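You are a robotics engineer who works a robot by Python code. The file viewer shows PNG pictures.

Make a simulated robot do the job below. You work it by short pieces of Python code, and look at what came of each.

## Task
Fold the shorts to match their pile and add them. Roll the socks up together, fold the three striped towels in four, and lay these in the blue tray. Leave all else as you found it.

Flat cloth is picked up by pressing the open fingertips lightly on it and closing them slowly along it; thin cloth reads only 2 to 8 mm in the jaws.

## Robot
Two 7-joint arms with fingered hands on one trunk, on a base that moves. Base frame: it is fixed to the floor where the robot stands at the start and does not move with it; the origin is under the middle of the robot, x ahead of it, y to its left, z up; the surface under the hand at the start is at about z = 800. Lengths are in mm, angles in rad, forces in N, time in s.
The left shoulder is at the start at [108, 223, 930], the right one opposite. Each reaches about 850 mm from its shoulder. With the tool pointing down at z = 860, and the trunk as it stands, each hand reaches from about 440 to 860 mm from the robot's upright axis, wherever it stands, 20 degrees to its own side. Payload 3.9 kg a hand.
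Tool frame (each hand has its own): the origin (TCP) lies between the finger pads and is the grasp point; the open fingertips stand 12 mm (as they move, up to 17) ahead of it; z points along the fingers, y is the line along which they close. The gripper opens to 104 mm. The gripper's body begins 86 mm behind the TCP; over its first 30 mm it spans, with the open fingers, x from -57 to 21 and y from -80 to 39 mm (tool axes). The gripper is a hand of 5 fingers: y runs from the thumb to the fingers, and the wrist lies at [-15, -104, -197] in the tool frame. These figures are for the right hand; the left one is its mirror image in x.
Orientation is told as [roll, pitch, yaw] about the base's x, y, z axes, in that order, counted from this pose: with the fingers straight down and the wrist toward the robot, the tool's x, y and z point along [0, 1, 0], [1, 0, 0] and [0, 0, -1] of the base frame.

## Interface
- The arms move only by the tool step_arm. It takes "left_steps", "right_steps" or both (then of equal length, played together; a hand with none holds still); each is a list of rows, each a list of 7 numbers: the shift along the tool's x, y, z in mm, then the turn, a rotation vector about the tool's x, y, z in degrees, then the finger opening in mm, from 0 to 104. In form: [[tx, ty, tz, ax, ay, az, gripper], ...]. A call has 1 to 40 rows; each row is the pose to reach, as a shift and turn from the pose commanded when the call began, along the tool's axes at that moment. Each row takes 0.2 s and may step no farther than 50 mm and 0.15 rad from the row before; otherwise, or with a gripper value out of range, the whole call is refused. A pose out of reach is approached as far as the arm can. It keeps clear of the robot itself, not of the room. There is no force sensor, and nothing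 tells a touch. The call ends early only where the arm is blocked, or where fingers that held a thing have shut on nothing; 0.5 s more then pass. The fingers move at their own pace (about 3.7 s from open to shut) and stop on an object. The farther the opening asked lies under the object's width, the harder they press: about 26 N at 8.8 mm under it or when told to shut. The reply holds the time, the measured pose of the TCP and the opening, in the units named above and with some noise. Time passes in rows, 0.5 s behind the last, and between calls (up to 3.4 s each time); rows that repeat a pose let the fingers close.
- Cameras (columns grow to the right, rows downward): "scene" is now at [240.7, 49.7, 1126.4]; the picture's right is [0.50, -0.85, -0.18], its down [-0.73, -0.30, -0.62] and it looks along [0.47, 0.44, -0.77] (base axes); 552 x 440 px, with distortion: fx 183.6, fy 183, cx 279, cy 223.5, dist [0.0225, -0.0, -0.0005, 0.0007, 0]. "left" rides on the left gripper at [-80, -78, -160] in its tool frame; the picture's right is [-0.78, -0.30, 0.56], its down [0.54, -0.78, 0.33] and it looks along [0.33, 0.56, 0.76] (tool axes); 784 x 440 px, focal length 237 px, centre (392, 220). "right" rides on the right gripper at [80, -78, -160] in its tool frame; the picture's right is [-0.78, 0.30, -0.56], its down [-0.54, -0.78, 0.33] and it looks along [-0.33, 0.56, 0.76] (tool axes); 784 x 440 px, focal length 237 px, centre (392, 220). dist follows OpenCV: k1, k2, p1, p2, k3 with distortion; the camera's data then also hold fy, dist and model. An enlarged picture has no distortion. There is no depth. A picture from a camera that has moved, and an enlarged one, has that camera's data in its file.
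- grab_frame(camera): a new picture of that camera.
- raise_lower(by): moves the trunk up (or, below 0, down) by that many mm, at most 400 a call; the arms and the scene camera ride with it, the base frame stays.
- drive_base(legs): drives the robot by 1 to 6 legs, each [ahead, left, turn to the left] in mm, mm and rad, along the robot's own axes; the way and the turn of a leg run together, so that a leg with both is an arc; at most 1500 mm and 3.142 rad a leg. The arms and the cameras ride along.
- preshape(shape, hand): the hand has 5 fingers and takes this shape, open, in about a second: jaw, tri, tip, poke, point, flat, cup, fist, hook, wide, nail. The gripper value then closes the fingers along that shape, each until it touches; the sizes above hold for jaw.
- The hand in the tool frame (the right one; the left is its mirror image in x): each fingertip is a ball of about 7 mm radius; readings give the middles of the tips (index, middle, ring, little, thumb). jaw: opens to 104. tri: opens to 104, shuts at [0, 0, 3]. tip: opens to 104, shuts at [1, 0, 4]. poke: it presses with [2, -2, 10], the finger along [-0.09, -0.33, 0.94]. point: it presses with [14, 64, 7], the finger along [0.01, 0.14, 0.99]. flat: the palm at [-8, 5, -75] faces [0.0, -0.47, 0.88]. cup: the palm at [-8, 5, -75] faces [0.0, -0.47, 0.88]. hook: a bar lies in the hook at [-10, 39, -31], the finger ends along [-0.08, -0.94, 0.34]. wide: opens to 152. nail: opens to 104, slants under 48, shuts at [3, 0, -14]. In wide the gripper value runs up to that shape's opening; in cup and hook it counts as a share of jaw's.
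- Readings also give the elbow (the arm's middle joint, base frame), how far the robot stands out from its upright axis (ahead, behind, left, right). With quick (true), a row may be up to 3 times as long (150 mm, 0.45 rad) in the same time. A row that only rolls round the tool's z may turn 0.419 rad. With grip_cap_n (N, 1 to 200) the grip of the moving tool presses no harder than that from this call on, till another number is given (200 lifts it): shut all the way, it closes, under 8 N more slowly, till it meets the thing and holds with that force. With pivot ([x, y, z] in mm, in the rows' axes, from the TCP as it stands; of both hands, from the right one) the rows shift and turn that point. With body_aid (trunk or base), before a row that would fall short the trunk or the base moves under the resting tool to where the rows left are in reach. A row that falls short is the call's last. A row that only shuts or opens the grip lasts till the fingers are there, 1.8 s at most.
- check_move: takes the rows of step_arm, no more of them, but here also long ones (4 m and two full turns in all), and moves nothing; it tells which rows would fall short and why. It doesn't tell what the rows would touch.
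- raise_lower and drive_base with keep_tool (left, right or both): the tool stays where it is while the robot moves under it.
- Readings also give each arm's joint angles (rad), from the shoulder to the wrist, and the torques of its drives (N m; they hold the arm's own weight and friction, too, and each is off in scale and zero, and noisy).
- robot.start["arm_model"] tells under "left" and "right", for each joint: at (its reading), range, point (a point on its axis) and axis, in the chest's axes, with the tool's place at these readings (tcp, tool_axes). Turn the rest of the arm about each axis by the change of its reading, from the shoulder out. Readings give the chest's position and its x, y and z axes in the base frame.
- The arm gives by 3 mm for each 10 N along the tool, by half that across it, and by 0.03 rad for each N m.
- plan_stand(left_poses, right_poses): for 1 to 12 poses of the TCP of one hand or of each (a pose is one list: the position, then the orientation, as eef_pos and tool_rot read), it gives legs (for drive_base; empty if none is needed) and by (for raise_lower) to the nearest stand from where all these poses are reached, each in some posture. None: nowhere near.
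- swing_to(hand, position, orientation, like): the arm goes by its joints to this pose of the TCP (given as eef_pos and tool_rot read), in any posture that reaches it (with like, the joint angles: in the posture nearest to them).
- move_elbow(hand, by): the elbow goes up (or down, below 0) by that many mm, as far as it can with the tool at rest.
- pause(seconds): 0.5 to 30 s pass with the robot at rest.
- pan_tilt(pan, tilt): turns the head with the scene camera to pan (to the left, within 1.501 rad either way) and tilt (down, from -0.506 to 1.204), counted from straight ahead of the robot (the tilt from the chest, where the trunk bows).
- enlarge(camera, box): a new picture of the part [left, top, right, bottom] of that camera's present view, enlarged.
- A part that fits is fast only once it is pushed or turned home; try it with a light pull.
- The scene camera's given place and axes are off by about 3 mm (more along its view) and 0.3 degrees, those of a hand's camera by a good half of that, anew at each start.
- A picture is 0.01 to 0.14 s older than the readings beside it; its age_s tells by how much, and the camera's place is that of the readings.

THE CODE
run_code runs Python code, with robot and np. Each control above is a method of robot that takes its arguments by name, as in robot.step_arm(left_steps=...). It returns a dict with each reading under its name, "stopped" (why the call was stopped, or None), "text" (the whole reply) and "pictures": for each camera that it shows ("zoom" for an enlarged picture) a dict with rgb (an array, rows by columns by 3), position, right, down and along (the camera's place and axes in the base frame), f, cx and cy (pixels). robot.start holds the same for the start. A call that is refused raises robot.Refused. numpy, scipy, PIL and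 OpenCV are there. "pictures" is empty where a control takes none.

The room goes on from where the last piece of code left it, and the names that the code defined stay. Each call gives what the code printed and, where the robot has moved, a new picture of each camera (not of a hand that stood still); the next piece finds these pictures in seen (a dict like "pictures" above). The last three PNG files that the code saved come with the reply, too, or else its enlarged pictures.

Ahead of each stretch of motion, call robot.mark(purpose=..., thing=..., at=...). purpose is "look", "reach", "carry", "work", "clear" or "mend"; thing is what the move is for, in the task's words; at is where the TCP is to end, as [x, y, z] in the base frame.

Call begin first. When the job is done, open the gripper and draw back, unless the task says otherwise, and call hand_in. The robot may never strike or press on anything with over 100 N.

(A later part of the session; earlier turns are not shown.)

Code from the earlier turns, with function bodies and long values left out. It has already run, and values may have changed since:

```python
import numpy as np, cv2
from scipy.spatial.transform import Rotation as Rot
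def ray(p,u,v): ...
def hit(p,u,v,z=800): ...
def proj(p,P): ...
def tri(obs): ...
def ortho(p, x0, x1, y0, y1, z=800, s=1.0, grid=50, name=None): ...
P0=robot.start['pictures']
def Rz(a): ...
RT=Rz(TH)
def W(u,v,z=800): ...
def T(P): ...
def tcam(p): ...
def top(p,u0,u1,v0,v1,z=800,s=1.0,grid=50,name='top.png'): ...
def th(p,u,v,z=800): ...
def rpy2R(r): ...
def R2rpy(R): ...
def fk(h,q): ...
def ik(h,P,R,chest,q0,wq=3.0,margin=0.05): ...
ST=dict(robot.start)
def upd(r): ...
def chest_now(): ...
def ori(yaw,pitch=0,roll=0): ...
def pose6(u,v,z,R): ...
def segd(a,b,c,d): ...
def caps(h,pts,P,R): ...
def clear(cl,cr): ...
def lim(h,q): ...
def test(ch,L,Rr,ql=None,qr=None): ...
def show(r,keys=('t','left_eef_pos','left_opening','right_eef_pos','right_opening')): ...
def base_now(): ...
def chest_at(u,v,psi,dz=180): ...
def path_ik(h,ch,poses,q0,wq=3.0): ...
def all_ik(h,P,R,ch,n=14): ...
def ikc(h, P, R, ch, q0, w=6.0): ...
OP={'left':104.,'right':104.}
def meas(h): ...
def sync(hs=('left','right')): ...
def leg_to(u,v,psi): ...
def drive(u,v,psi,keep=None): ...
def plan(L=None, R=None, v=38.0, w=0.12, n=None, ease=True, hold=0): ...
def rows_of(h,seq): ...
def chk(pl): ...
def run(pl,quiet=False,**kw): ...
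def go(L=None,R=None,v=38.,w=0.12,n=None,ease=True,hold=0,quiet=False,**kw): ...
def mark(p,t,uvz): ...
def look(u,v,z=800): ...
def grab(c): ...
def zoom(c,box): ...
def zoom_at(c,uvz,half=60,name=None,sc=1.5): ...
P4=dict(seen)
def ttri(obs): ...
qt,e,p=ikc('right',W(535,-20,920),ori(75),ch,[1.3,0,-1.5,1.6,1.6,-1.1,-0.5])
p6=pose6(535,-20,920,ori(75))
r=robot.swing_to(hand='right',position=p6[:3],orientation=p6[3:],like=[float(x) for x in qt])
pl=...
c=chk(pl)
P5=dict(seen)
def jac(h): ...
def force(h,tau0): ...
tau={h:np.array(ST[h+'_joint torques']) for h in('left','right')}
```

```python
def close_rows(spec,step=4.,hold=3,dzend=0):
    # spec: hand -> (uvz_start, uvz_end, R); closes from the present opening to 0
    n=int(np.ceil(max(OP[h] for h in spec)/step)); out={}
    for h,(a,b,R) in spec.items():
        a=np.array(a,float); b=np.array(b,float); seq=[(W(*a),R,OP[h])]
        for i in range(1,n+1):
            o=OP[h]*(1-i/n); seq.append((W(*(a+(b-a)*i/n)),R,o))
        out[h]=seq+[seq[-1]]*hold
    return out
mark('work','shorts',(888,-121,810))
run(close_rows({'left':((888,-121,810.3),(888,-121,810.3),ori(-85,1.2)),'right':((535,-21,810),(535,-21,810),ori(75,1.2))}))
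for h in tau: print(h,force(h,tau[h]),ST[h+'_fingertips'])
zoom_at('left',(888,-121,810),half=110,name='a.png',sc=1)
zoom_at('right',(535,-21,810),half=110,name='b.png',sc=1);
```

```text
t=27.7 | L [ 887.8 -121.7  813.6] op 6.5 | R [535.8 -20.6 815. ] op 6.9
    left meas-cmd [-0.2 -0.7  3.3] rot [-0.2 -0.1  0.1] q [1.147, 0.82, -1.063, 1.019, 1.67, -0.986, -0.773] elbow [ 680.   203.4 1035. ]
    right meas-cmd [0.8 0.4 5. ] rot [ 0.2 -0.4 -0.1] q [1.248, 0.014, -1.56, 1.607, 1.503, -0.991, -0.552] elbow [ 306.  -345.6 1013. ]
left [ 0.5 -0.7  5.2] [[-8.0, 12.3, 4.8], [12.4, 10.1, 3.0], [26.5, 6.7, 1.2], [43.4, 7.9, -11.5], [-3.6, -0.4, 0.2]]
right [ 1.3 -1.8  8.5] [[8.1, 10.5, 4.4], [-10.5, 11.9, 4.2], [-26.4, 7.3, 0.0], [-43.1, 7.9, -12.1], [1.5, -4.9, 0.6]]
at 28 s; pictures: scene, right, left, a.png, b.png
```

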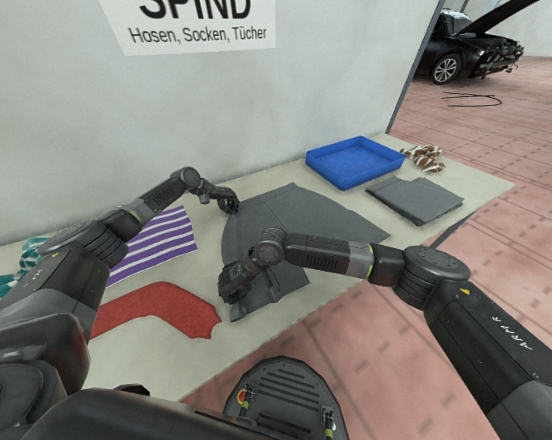

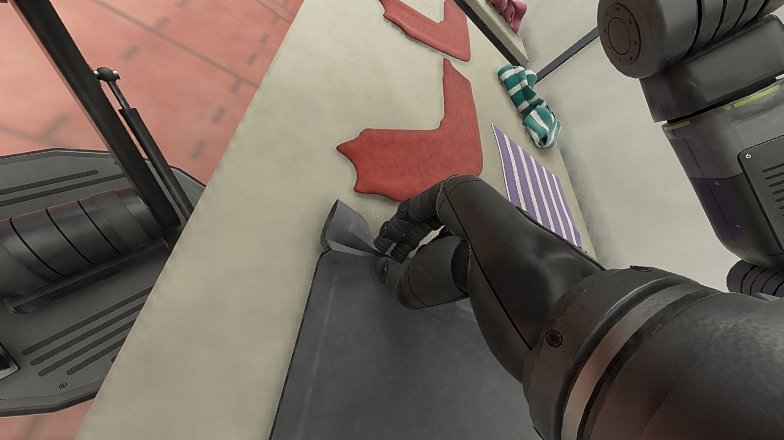

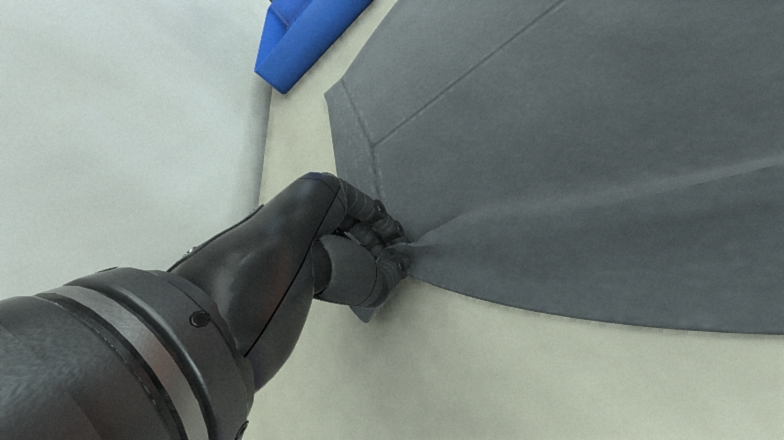

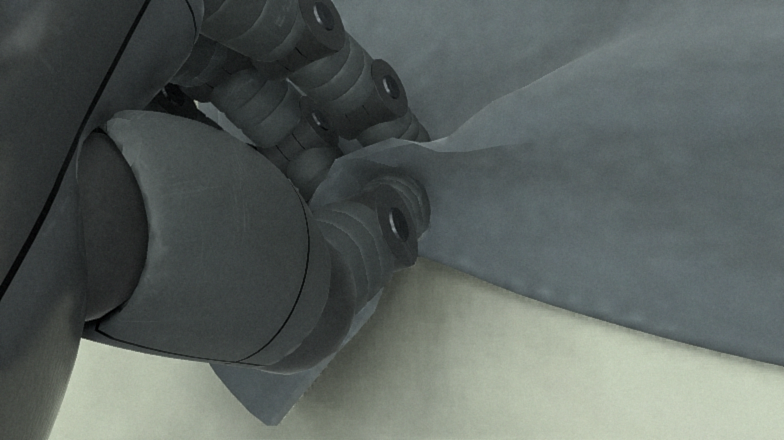

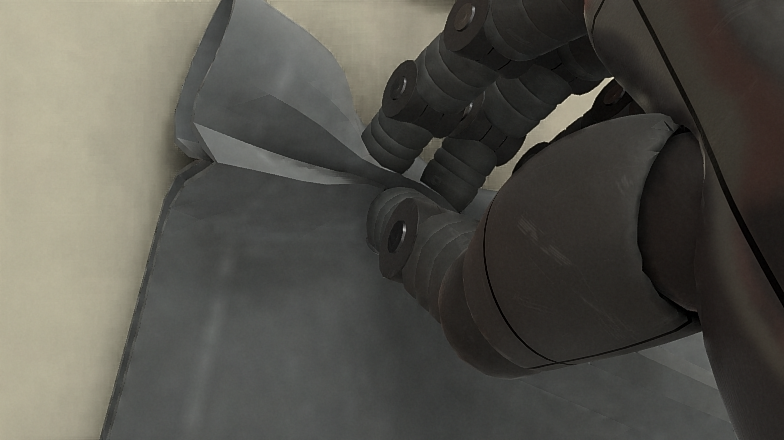

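```python
P6=dict(seen)
print('seam/waist',th(P5['left'],378,142,811),th(P6['left'],372,147,811))
top(P6['scene'],420,1020,-700,100,z=806,s=1.3,name='a.png')
mark('work','shorts',(888,-160,900))
pl=plan(L=[((888,-128,845),ori(-85,0,3)),((886,-165,895),ori(-85,0,8))],R=[((535,-45,875),ori(76)),((535,-140,975),ori(78))],v=22)
c=chk(pl)
if 'short' not in c['text']: run(pl)
```

```text
seam/waist [ 886.7 -289.6  811. ] [ 885.3 -268.6  811. ]
CHECK: every row is in reach
left fingertips at the last pose, as now bent (base frame): [[879.0, 177.0, 891.0], [896.0, 188.0, 895.0], [907.0, 197.0, 900.0], [920.0, 203.0, 914.0], [877.0, 190.0, 896.0]]
right fingertips at the last pose, as now bent (base frame): [[537.0, 87.0, 971.0], [555.0, 91.0, 971.0], [573.0, 89.0, 975.0], [588.0, 93.0, 987.0], [547.0, 72.0, 975.0]]
t=30.5 | L [ 885.3 -165.6  895.3] op 2.7 | R [ 534.8 -141.1  975.4] op 2.7
    left meas-cmd [-0.7 -0.6  0.3] rot [ 0.1  0.  -0. ] q [1.325, 0.799, -1.138, 1.162, 1.475, -1.033, -0.538] elbow [ 690.4  187.  1072. ]
    right meas-cmd [-0.2 -1.1  0.4] rot [0.4 0.2 0.2] q [1.491, 0.202, -1.274, 1.613, 1.857, -1.342, -0.719] elbow [ 278.  -404.3 1096. ]
at 31 s; pictures: scene, right, left, a.png
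```

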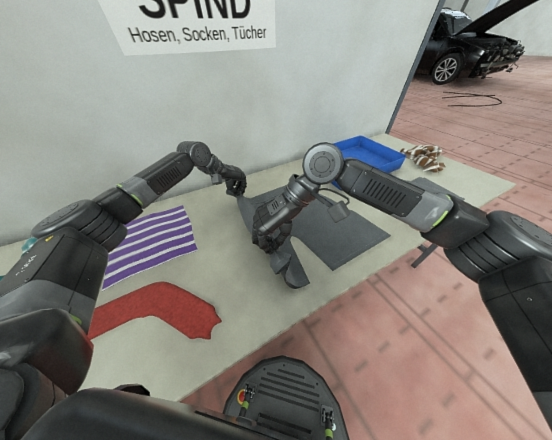

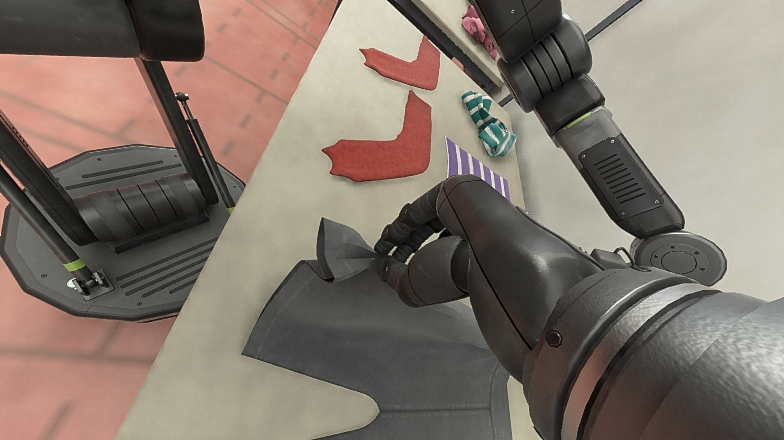

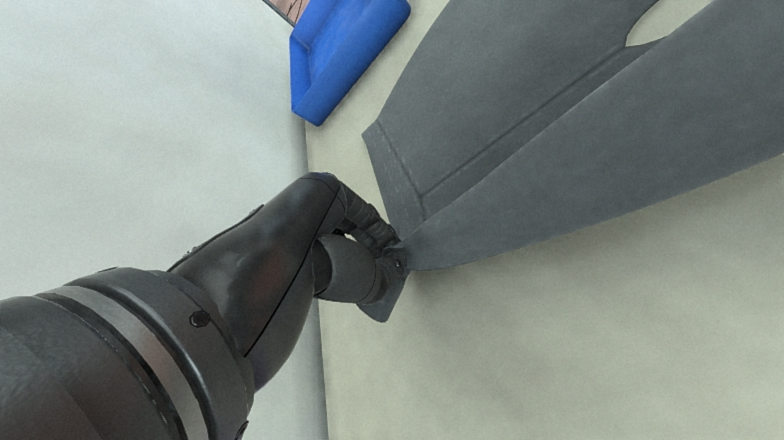

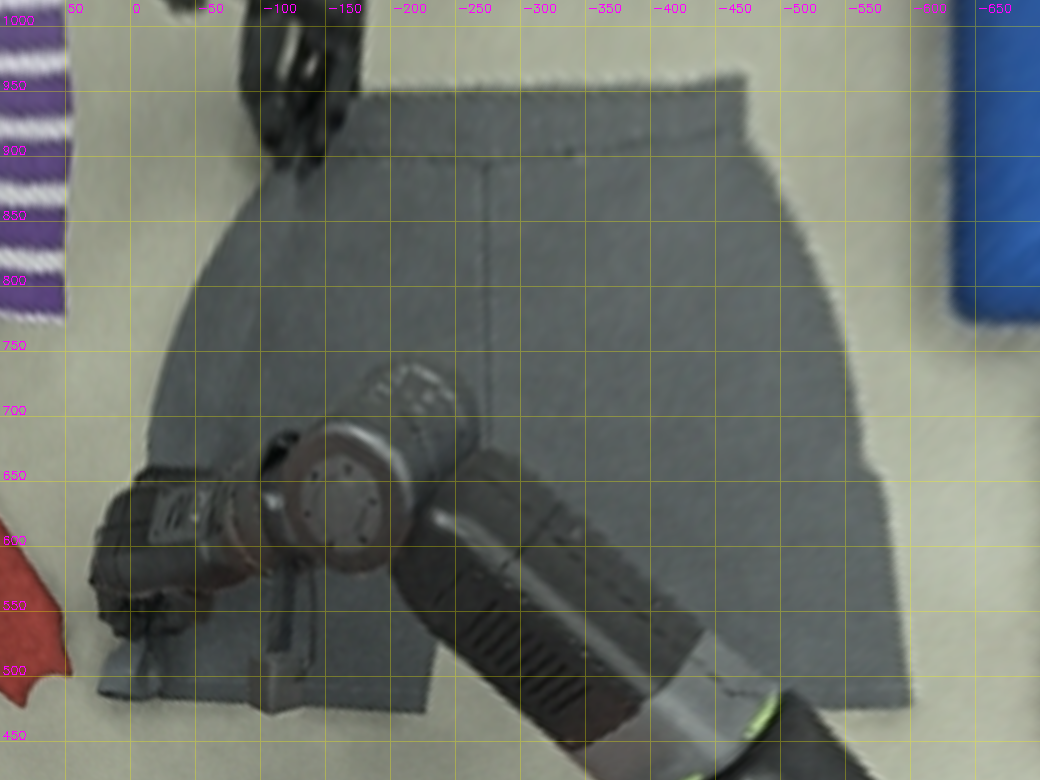

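```python
P7=dict(seen)
print('seam/waist',th(P7['left'],421,194,810),'crotch',th(P7['left'],626,46,806),th(P7['right'],380,409,806))
u,v,psi=base_now()
for h,P,R in(('left',(886,-425,825),ori(-85,-20,12)),('right',(535,-545,825),ori(85,20))):
    q,e,p=ikc(h,W(*P),R,chest_at(u,v-200,psi),ST[h+'_joint angles']); print(h,np.round(q,2).tolist(),e)
mark('work','shorts',(886,-365,895))
drive(u,v-200,psi);
```

```text
seam/waist [ 882.6 -273.8  810. ] crotch [ 658.3 -276.6  806. ] [ 656.4 -269.4  806. ]
left [1.41, 0.23, -1.08, 0.35, 1.15, -1.16, -0.78] 0.7240238474856624
right [1.25, 0.19, -1.16, 0.6, 2.04, -1.73, -1.84] 0.28034355177820697
t=34.1 | L [ 884.7 -367.9  895.5] op 2.7 | R [ 533.9 -342.9  975.3] op 2.7
base [ 195.5 -166.2  -42.1]
at 34 s; pictures: scene, right, left
```

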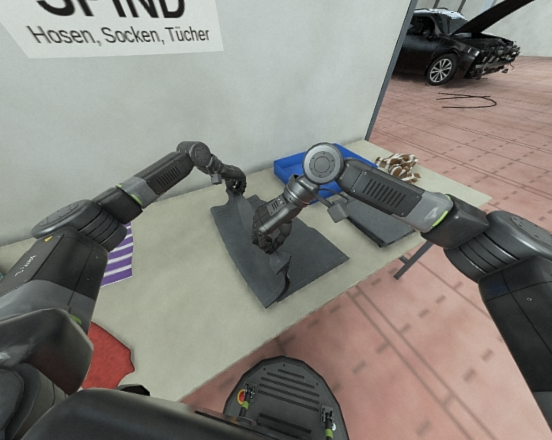

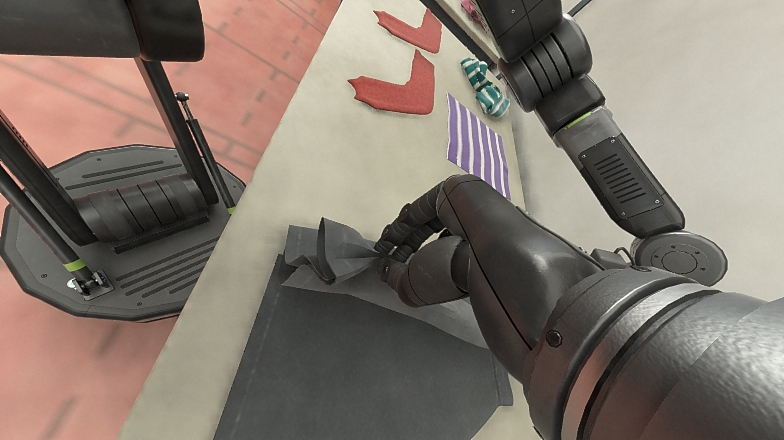

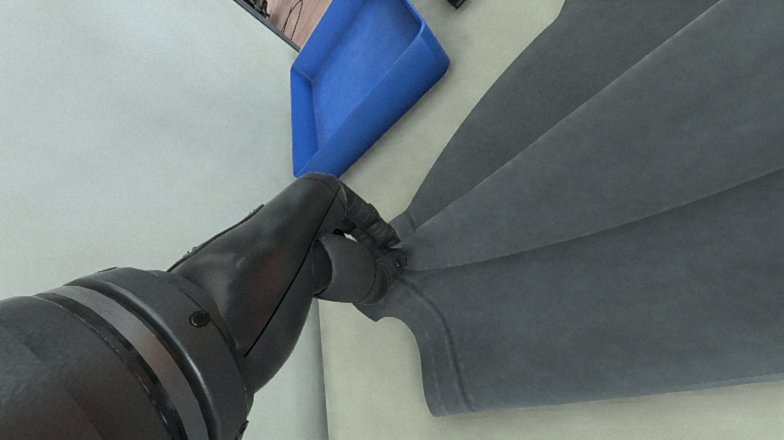

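```python
mark('work','shorts',(885,-412,828))
pl=plan(L=[((884,-395,865),ori(-85,0,8)),((883,-412,830),ori(-86,0,8))],R=[((535,-460,915),ori(80)),((535,-524,829),ori(82))],v=20)
c=chk(pl)
if 'short' not in c['text']: run(pl)
p=grab('scene'); top(p,420,1020,-750,-150,z=808,s=1.4,name='a.png');
```

```text
CHECK: every row is in reach
left fingertips at the last pose, as now bent (base frame): [[979.0, -51.0, 826.0], [986.0, -38.0, 830.0], [1000.0, -30.0, 835.0], [1012.0, -25.0, 849.0], [974.0, -40.0, 832.0]]
right fingertips at the last pose, as now bent (base frame): [[687.0, -268.0, 825.0], [705.0, -261.0, 824.0], [723.0, -266.0, 829.0], [737.0, -260.0, 841.0], [699.0, -280.0, 828.0]]
t=38.3 | L [ 882.9 -412.7  831.4] op 2.7 | R [ 535.3 -524.2  828.6] op 2.7
    left meas-cmd [-0.1 -0.7  1.4] rot [-0.1 -0.3  0. ] q [1.255, 0.637, -1.14, 0.965, 1.449, -0.925, -0.632] elbow [ 680.5  -63.7 1044. ]
    right meas-cmd [ 0.3 -0.2 -0.4] rot [ 0.1  0.  -0.1] q [1.279, 0.337, -1.286, 1.161, 1.836, -1.464, -1.422] elbow [ 229.6 -622.7 1033. ]
at 38 s; pictures: scene, right, left, a.png
```

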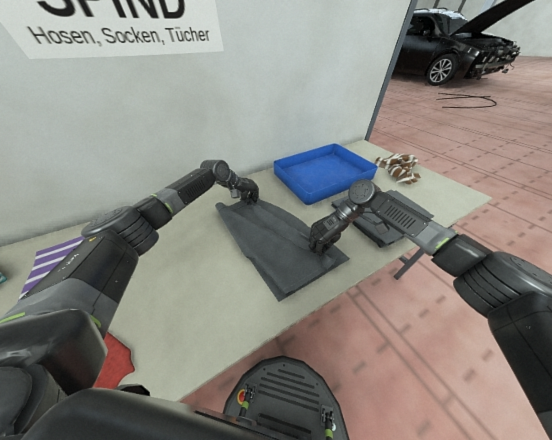

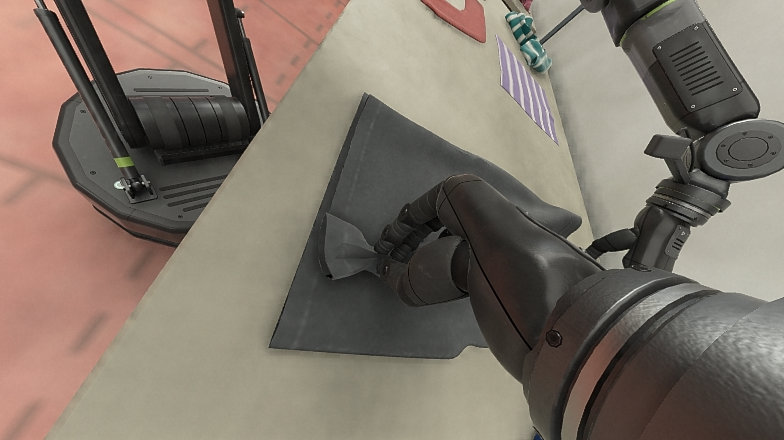

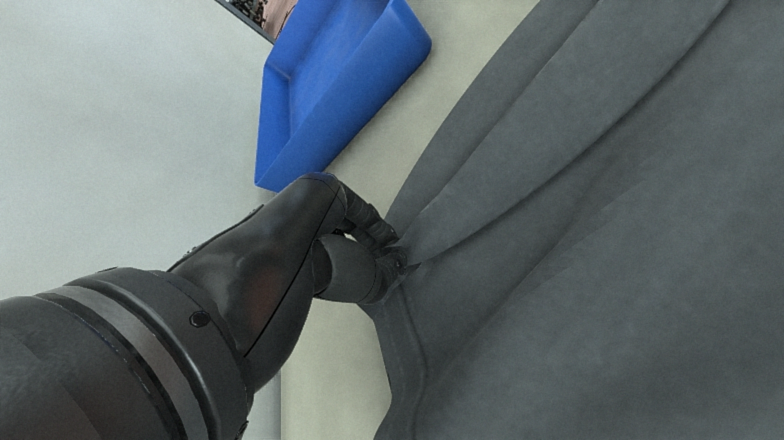

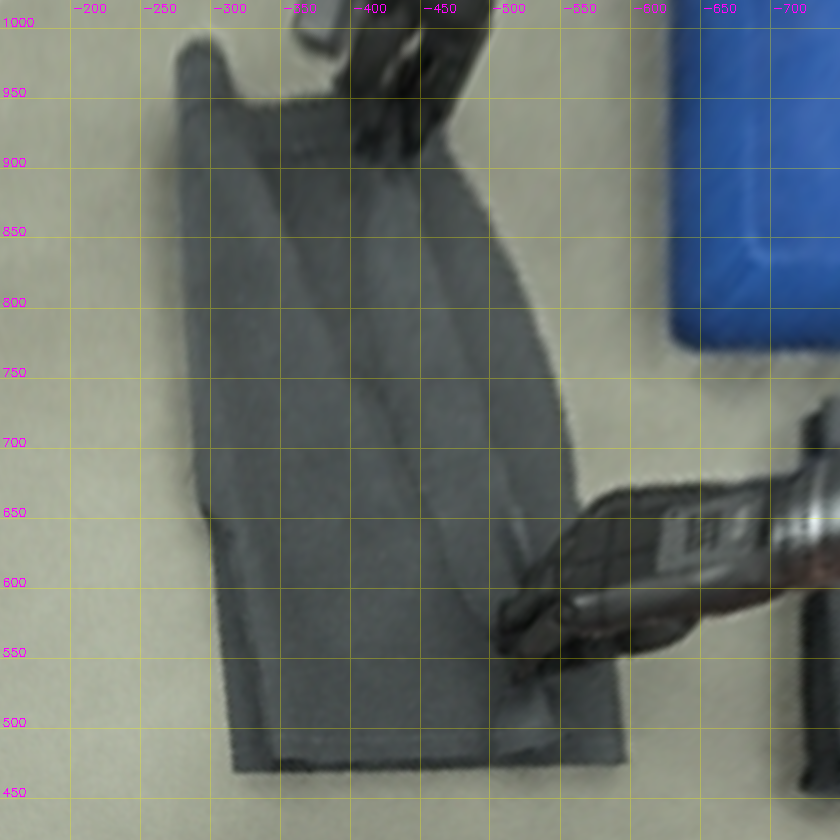

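```python
P8=dict(seen)
zoom_at('right',(500,-420,812),half=170,name='a.png',sc=1.3)
zoom_at('scene',(720,-430,812),half=100,name='b.png',sc=2)
top(P8['right'],420,1020,-700,-200,z=808,s=1.4,name='c.png');
```

```text
at 38 s; pictures: a.png, b.png, c.png
```

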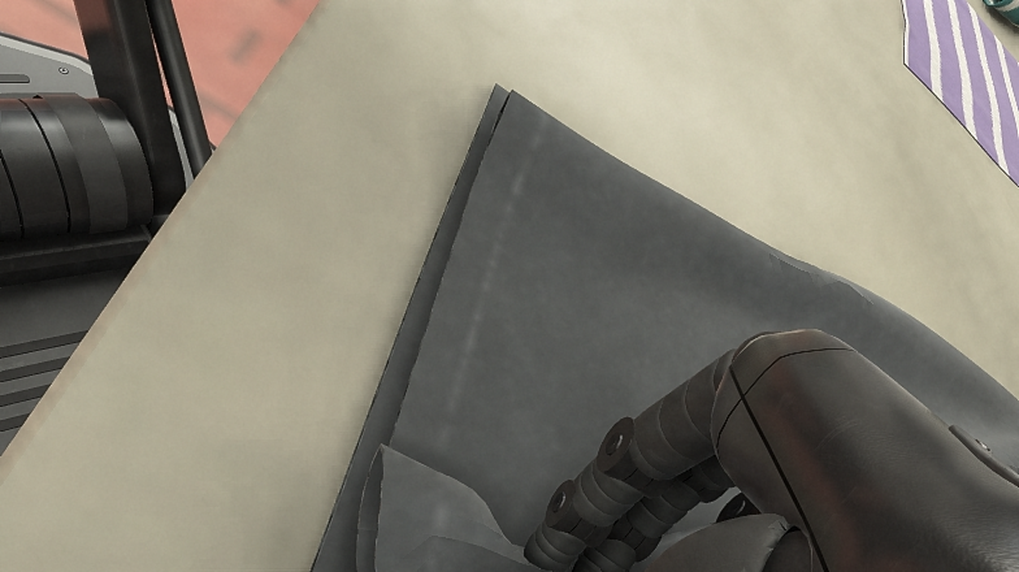

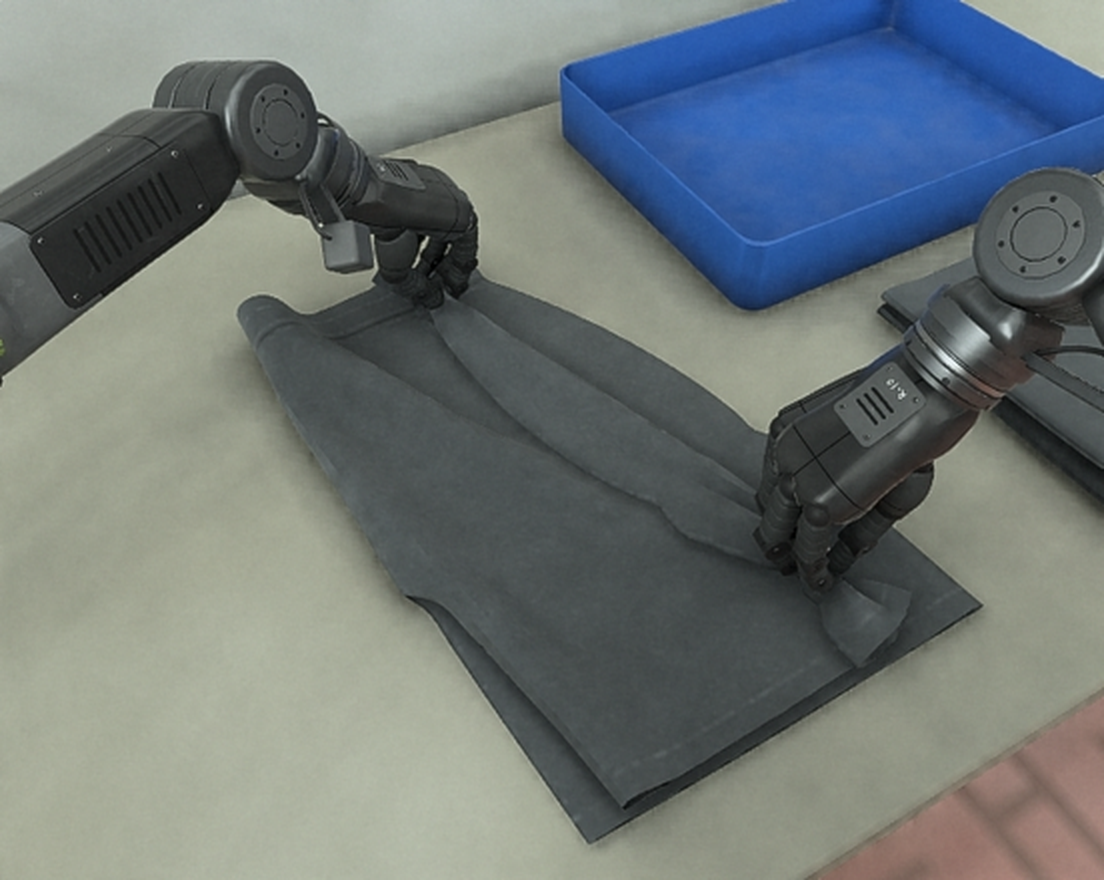

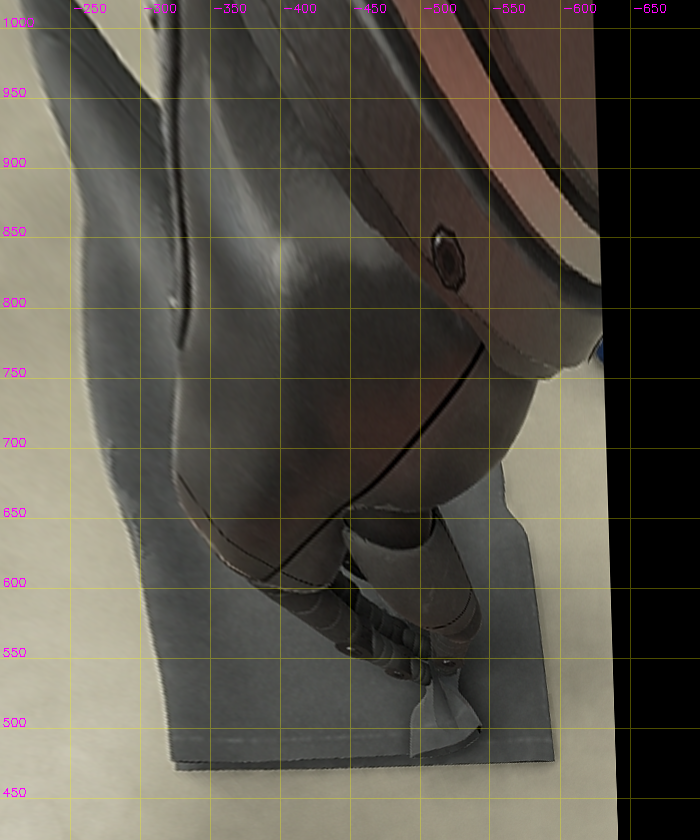

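```python
mark('clear','shorts',(870,-470,890))
pl=plan(L=[((883,-424,827),ori(-86,0,8),28),((883,-475,830),ori(-86,0,10),40),((865,-490,890),ori(-80,0,14),50)],
        R=[((533,-530,826),ori(82),28),((533,-585,829),ori(82),40),((535,-600,890),ori(70),50)],v=11)
c=chk(pl)
if 'short' not in c['text']: run(pl)
p=grab('scene'); top(p,420,1020,-750,-150,z=808,s=1.4,name='a.png');
zoom_at('scene',(720,-430,812),half=100,name='b.png',sc=2);
```

```text
CHECK: every row is in reach
left fingertips at the last pose, as now bent (base frame): [[994.0, -129.0, 885.0], [1000.0, -116.0, 892.0], [1012.0, -107.0, 897.0], [1022.0, -101.0, 913.0], [987.0, -119.0, 892.0]]
right fingertips at the last pose, as now bent (base frame): [[719.0, -336.0, 886.0], [736.0, -334.0, 885.0], [754.0, -342.0, 890.0], [769.0, -339.0, 902.0], [727.0, -350.0, 889.0]]
t=41.8 | L [ 864.6 -490.5  890.8] op 48.9 | R [ 534.8 -600.7  890. ] op 48.7
    left meas-cmd [-0.4 -0.5  0.8] rot [-0.   0.2  0. ] q [1.415, 0.485, -1.257, 0.962, 1.223, -0.942, -0.286] elbow [ 677.1 -120.8 1078. ]
    right meas-cmd [-0.2 -0.7  0. ] rot [ 0.   0.  -0.1] q [1.388, 0.419, -1.232, 1.072, 1.885, -1.513, -1.346] elbow [ 213.9 -642.1 1068. ]
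at 42 s; pictures: scene, right, left, a.png, b.png
```

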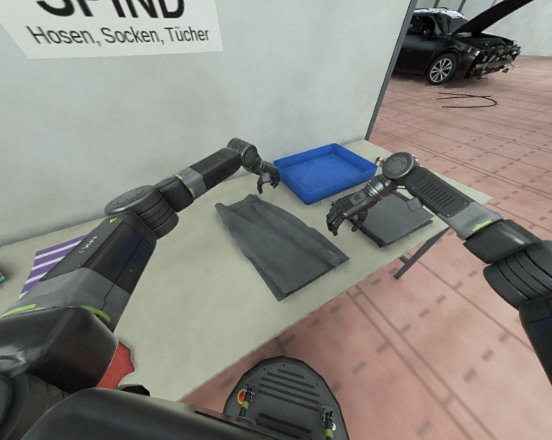

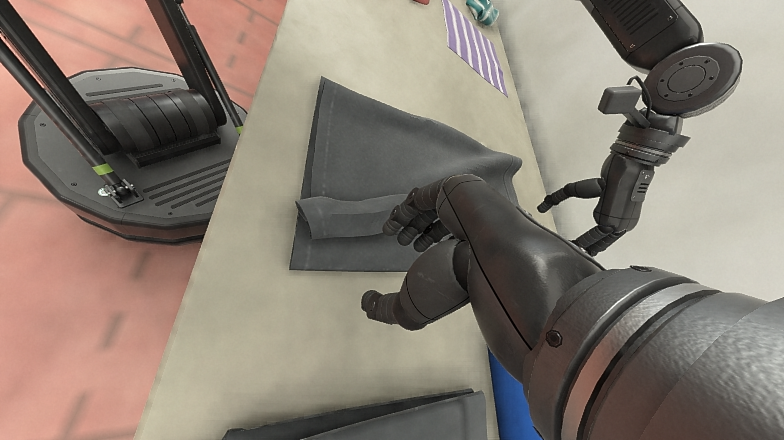

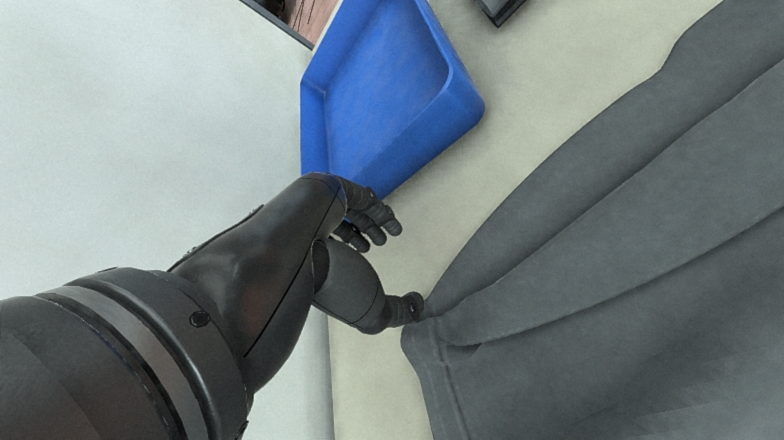

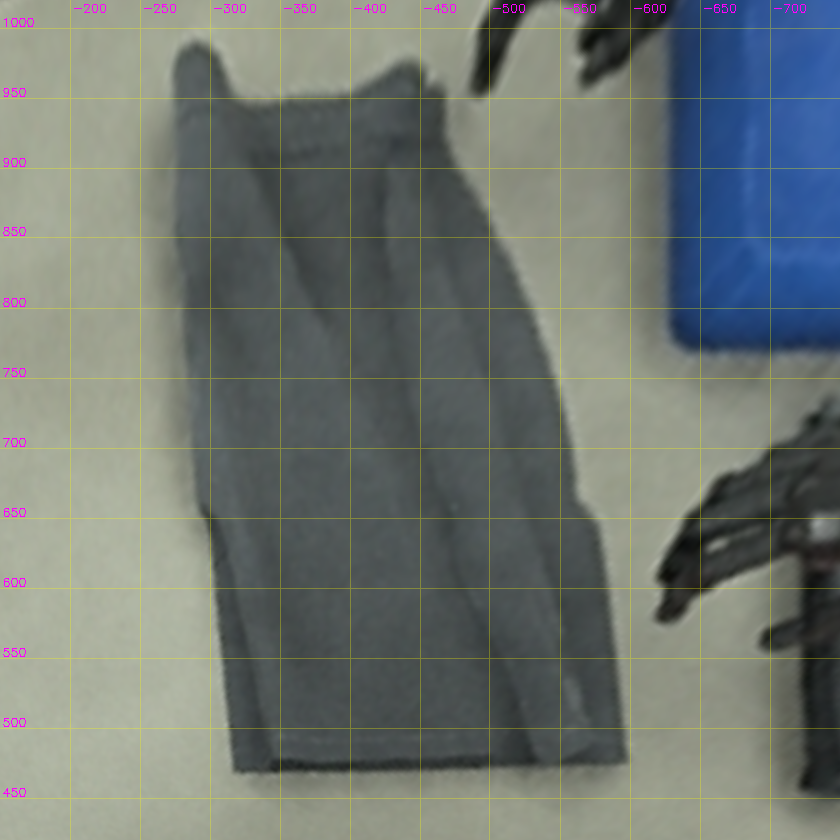

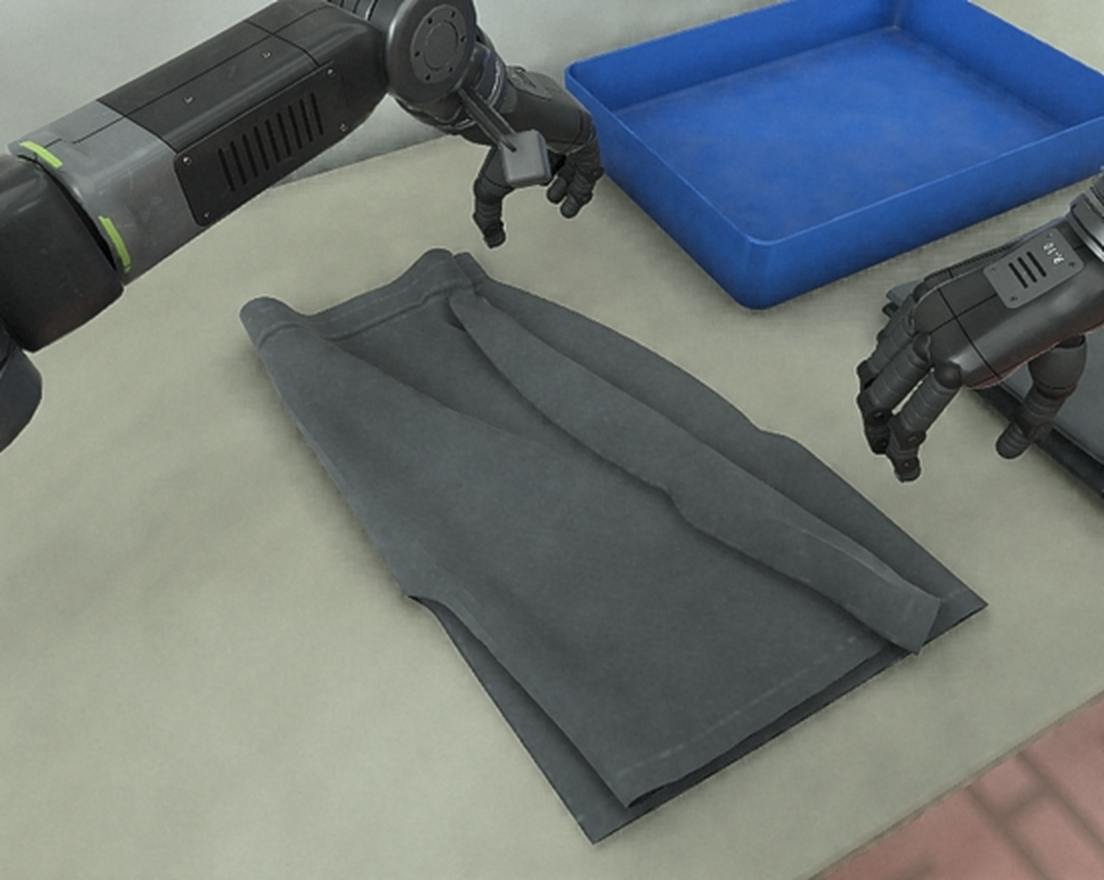

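```python
P9=dict(seen)
zs=zoom_at('scene',(720,-430,812),half=100)
zr=zoom_at('right',(520,-520,812),half=130,name='a.png',sc=1.4)
zl=zoom_at('left',(790,-450,812),half=220,name='b.png',sc=1.4)
print('flap corner',ttri([(zs,460,326),(P9['right'],296,201)]))
print('top leg inner corner',ttri([(zs,313,403.5),(P9['right'],325,78)]))
print('low leg inner corner',ttri([(zs,297,421),(P9['right'],322,76)]))
print('low leg outer corner',ttri([(zs,494,302),(P9['right'],289.5,269.5)]))
# flap edge: intersect scene rays with the left camera's view of the same edge
edgeL=np.array([(448,343),(480,343),(520,331),(580,313),(640,285),(700,254),(783,208)],float)
for uv in [(240,185),(270,212),(300,229),(335,247),(345,261)]:
    best=None
    for z in np.arange(804,850,.5):
        P=hit(zs,*uv,z); q=proj(P9['left'],P)[0]; d=abs(np.interp(q[0],edgeL[:,0],edgeL[:,1])-q[1])
        if q[0]<790 and (best is None or d<best[0]): best=(d,T(P),q)
    print(uv,best)
```

```text
flap corner (array([ 467.3, -533.4,  823.3]), array([1.5, 1.5]))
top leg inner corner (array([ 474.1, -341.3,  820.1]), array([0.8, 0.8]))
low leg inner corner (array([ 472.1, -320.5,  804.7]), array([1.1, 1.1]))
low leg outer corner (array([ 475.7, -598.7,  811. ]), array([1.2, 1.2]))
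(240, 185) (np.float64(9.800148390098173), array([ 824. , -418.5,  804. ]), array([525.5, 339.1]))
(270, 212) (np.float64(7.0222513083627405), array([ 751. , -432.6,  804. ]), array([627.2, 298. ]))
(300, 229) (np.float64(0.008087416730518271), array([ 695.6, -451.4,  811. ]), array([734.1, 235.1]))
(335, 247) None
(345, 261) None
at 42 s; pictures: a.png, b.png
```

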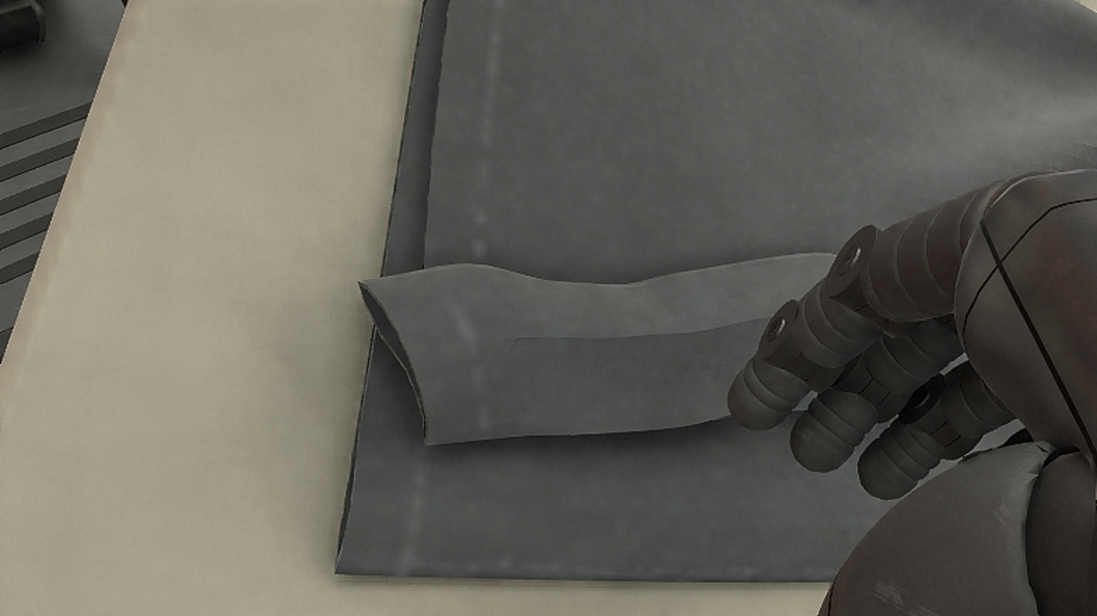

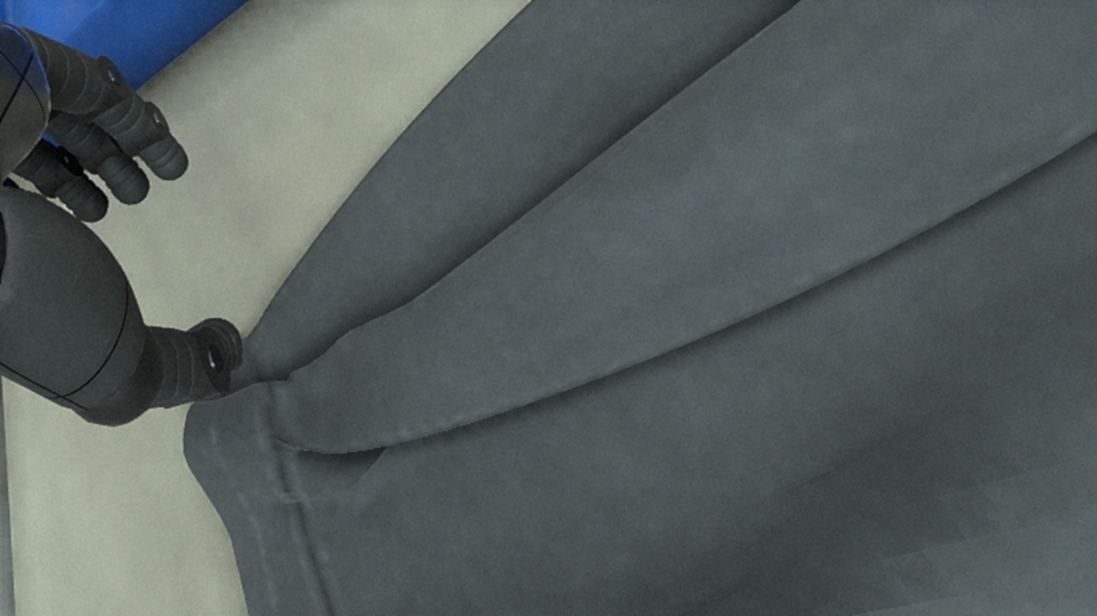

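```python
def tipoff(h,which,op):
    sx=1 if h=='right' else -1
    return {'thumb':np.array([0,-(op/2+7.5),2.8]),'fing':np.array([-2.5*sx,op/2+7,4.1]),'index':np.array([6*sx,op/2+7,4]),'tcp':np.zeros(3)}[which]
def at(h,which,uvz,R,op): return (tuple(np.array(uvz,float)-T(R@tipoff(h,which,op))),R,op)
Rl=ori(-80,22,5); Rr=ori(90,-22)
Lw=[at('left','thumb',p,Rl,50) for p in[(797,-420,870),(795,-402,835),(795,-407,815),(797,-447,816),(802,-490,826),(806,-525,832),(790,-520,880)]]
Rw=[at('right','fing',p,Rr,60) for p in[(570,-500,872),(575,-468,835),(575,-473,815),(578,-515,816),(582,-562,826),(586,-605,830),(590,-620,880)]]
mark('mend','shorts',Lw[-2][0])
pl=plan(L=Lw[:2],R=Rw[:2],v=28)
c=chk(pl)
if 'short' not in c['text']:
    run(pl)
    pl=plan(L=Lw[2:],R=Rw[2:],v=13)
    c=chk(pl)
    if 'short' not in c['text']: run(pl)
p=grab('scene'); top(p,420,1020,-750,-150,z=808,s=1.4,name='a.png');
zoom_at('scene',(720,-430,812),half=100,name='b.png',sc=2);
```

```text
CHECK: every row is in reach
left fingertips at the last pose, as now bent (base frame): [[916.0, -116.0, 858.0], [931.0, -107.0, 860.0], [943.0, -96.0, 865.0], [954.0, -87.0, 878.0], [889.0, -63.0, 835.0]]
right fingertips at the last pose, as now bent (base frame): [[706.0, -216.0, 837.0], [721.0, -210.0, 837.0], [736.0, -201.0, 839.0], [747.0, -189.0, 851.0], [734.0, -269.0, 862.0]]
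t=43.9 | L [ 799.7 -430.4  850.3] op 48.9 | R [ 573.1 -500.5  852.9] op 59.0
    left meas-cmd [-0.1  0.2  0.5] rot [-0.2  0.1  0.2] q [1.065, 0.88, -1.164, 1.529, 1.201, -0.469, -0.072] elbow [ 672.4   25.4 1023. ]
    right meas-cmd [0.6 0.2 0.2] rot [-0.  -0.2  0.1] q [1.449, 0.147, -1.456, 1.189, 1.611, -1.499, -1.285] elbow [ 290.  -592.7 1078. ]
CHECK: every row is in reach
left fingertips at the last pose, as now bent (base frame): [[957.0, -227.0, 903.0], [972.0, -218.0, 905.0], [984.0, -207.0, 910.0], [995.0, -198.0, 923.0], [930.0, -173.0, 880.0]]
right fingertips at the last pose, as now bent (base frame): [[777.0, -346.0, 880.0], [793.0, -341.0, 880.0], [807.0, -331.0, 882.0], [819.0, -320.0, 894.0], [809.0, -407.0, 908.0]]
t=48.7 | L [ 794.7 -549.5  895.7] op 49.1 | R [ 587.9 -653.6  897.5] op 59.8
    left meas-cmd [-0.1 -0.9  0.9] rot [-0.2  0.1  0.2] q [1.251, 0.555, -1.192, 1.237, 1.155, -0.579, -0.031] elbow [ 674.1  -89.2 1036. ]
    right meas-cmd [ 0.4 -0.9 -0.2] rot [ 0.  -0.1  0.1] q [1.566, 0.056, -1.389, 0.529, 1.634, -1.662, -1.829] elbow [ 313.5 -575.5 1118. ]
at 49 s; pictures: scene, right, left, a.png, b.png
```

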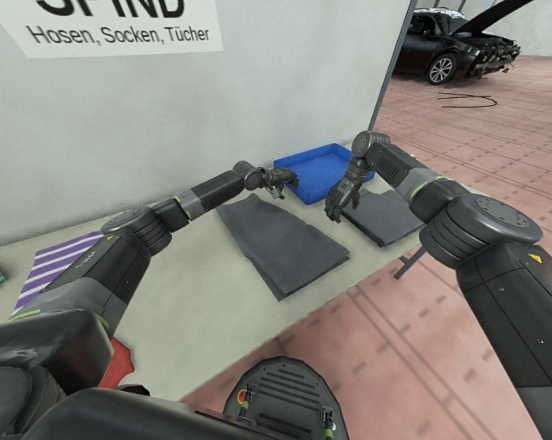

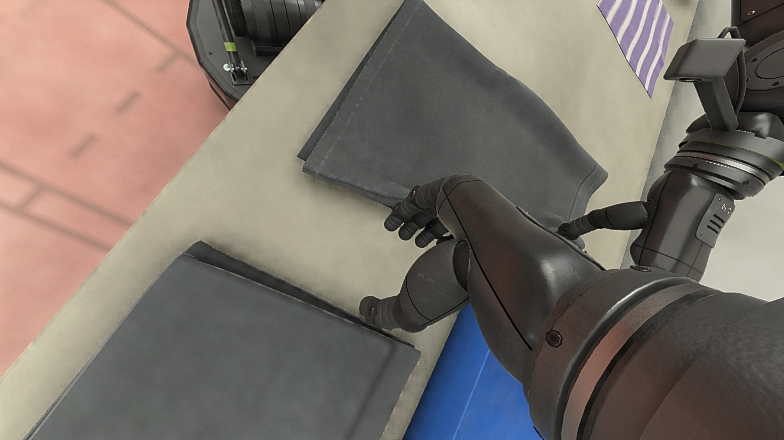

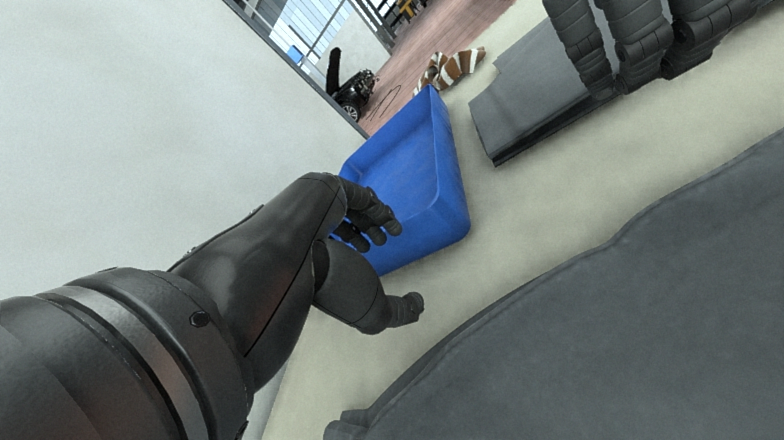

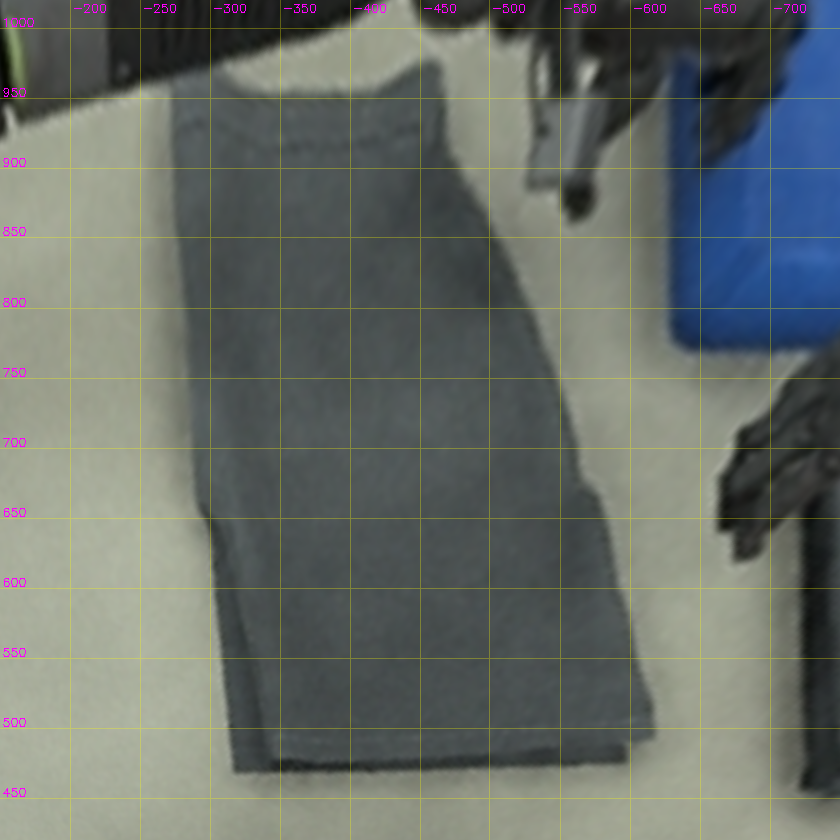

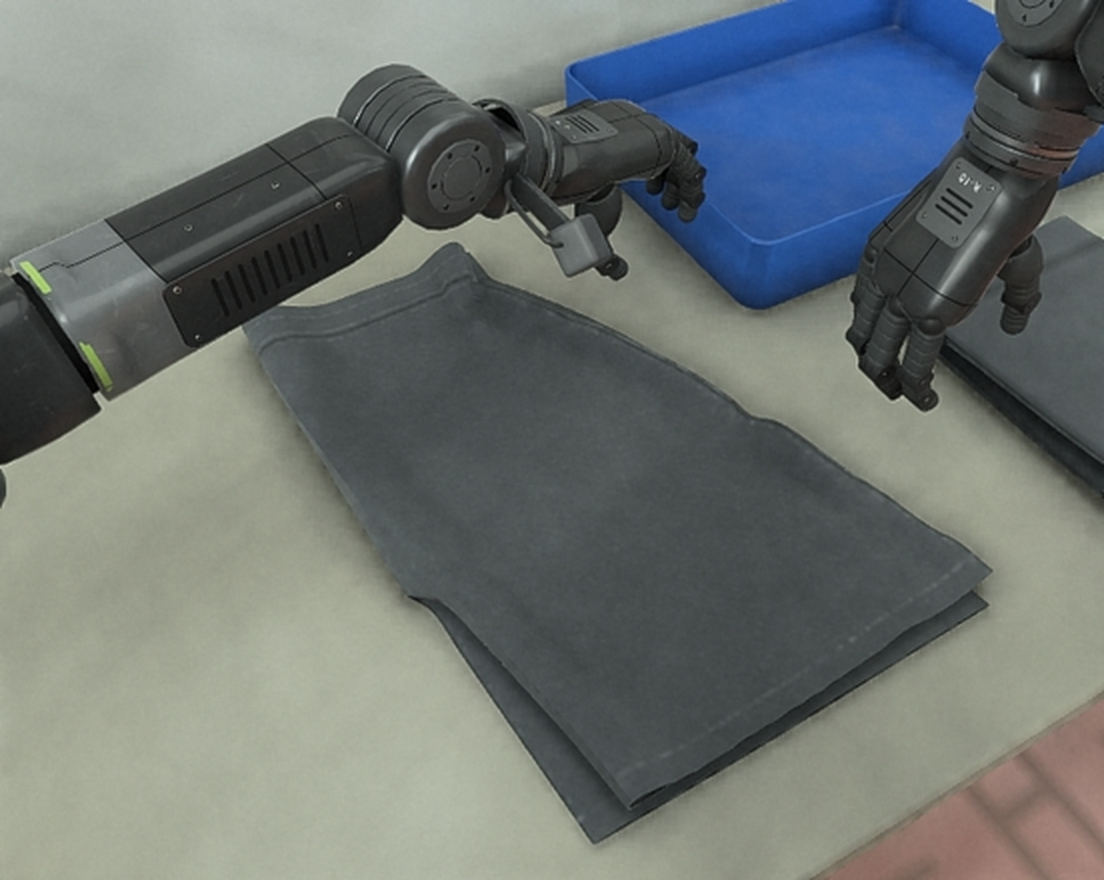

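```python
P10=dict(seen)
def ride(u,v,psi,n=6):
    x,y,a=ST['robot x, y, heading']; al=leg_to(u,v,psi)
    for t in np.linspace(0,1,n)[1:]:
        th_=al[2]*t
        V=np.array([[np.sin(th_),-(1-np.cos(th_))],[1-np.cos(th_),np.sin(th_)]])/th_ if abs(th_)>1e-6 else np.eye(2)
        b=np.array([x,y,0])+Rz(a)@np.r_[V@np.array(al[:2])*t,0]
        print(T(b)[:2],[T(b+Rz(th_)@(meas(h)[0]-np.array([x,y,0]))) for h in('left','right')])
ride(70,-425,0)
mark('reach','shorts',(690,-315,812))
drive(70,-425,0)
look(680,-640)
```

```text
[ 155.6 -209.3] [array([ 804.5, -500.8,  895.7]), array([ 615.2, -634.1,  897.5])]
[ 122.5 -257.9] [array([ 807.1, -451.2,  895.7]), array([ 639.4, -610.8,  897.5])]
[  96.8 -310.8] [array([ 802.4, -401.8,  895.7]), array([ 659.8, -584.2,  897.5])]
[  79.2 -366.9] [array([ 790.5, -353.6,  895.7]), array([ 676.2, -554.9,  897.5])]
[  70. -425.] [array([ 771.6, -307.6,  895.7]), array([ 688. , -523.5,  897.5])]
t=50.9 | L [ 768.  -315.6  895.7] op 49.1 | R [ 683.3 -531.   896.8] op 59.8
base [  72.6 -432.6   -0.3]
at 52 s; pictures: scene, right, left
```

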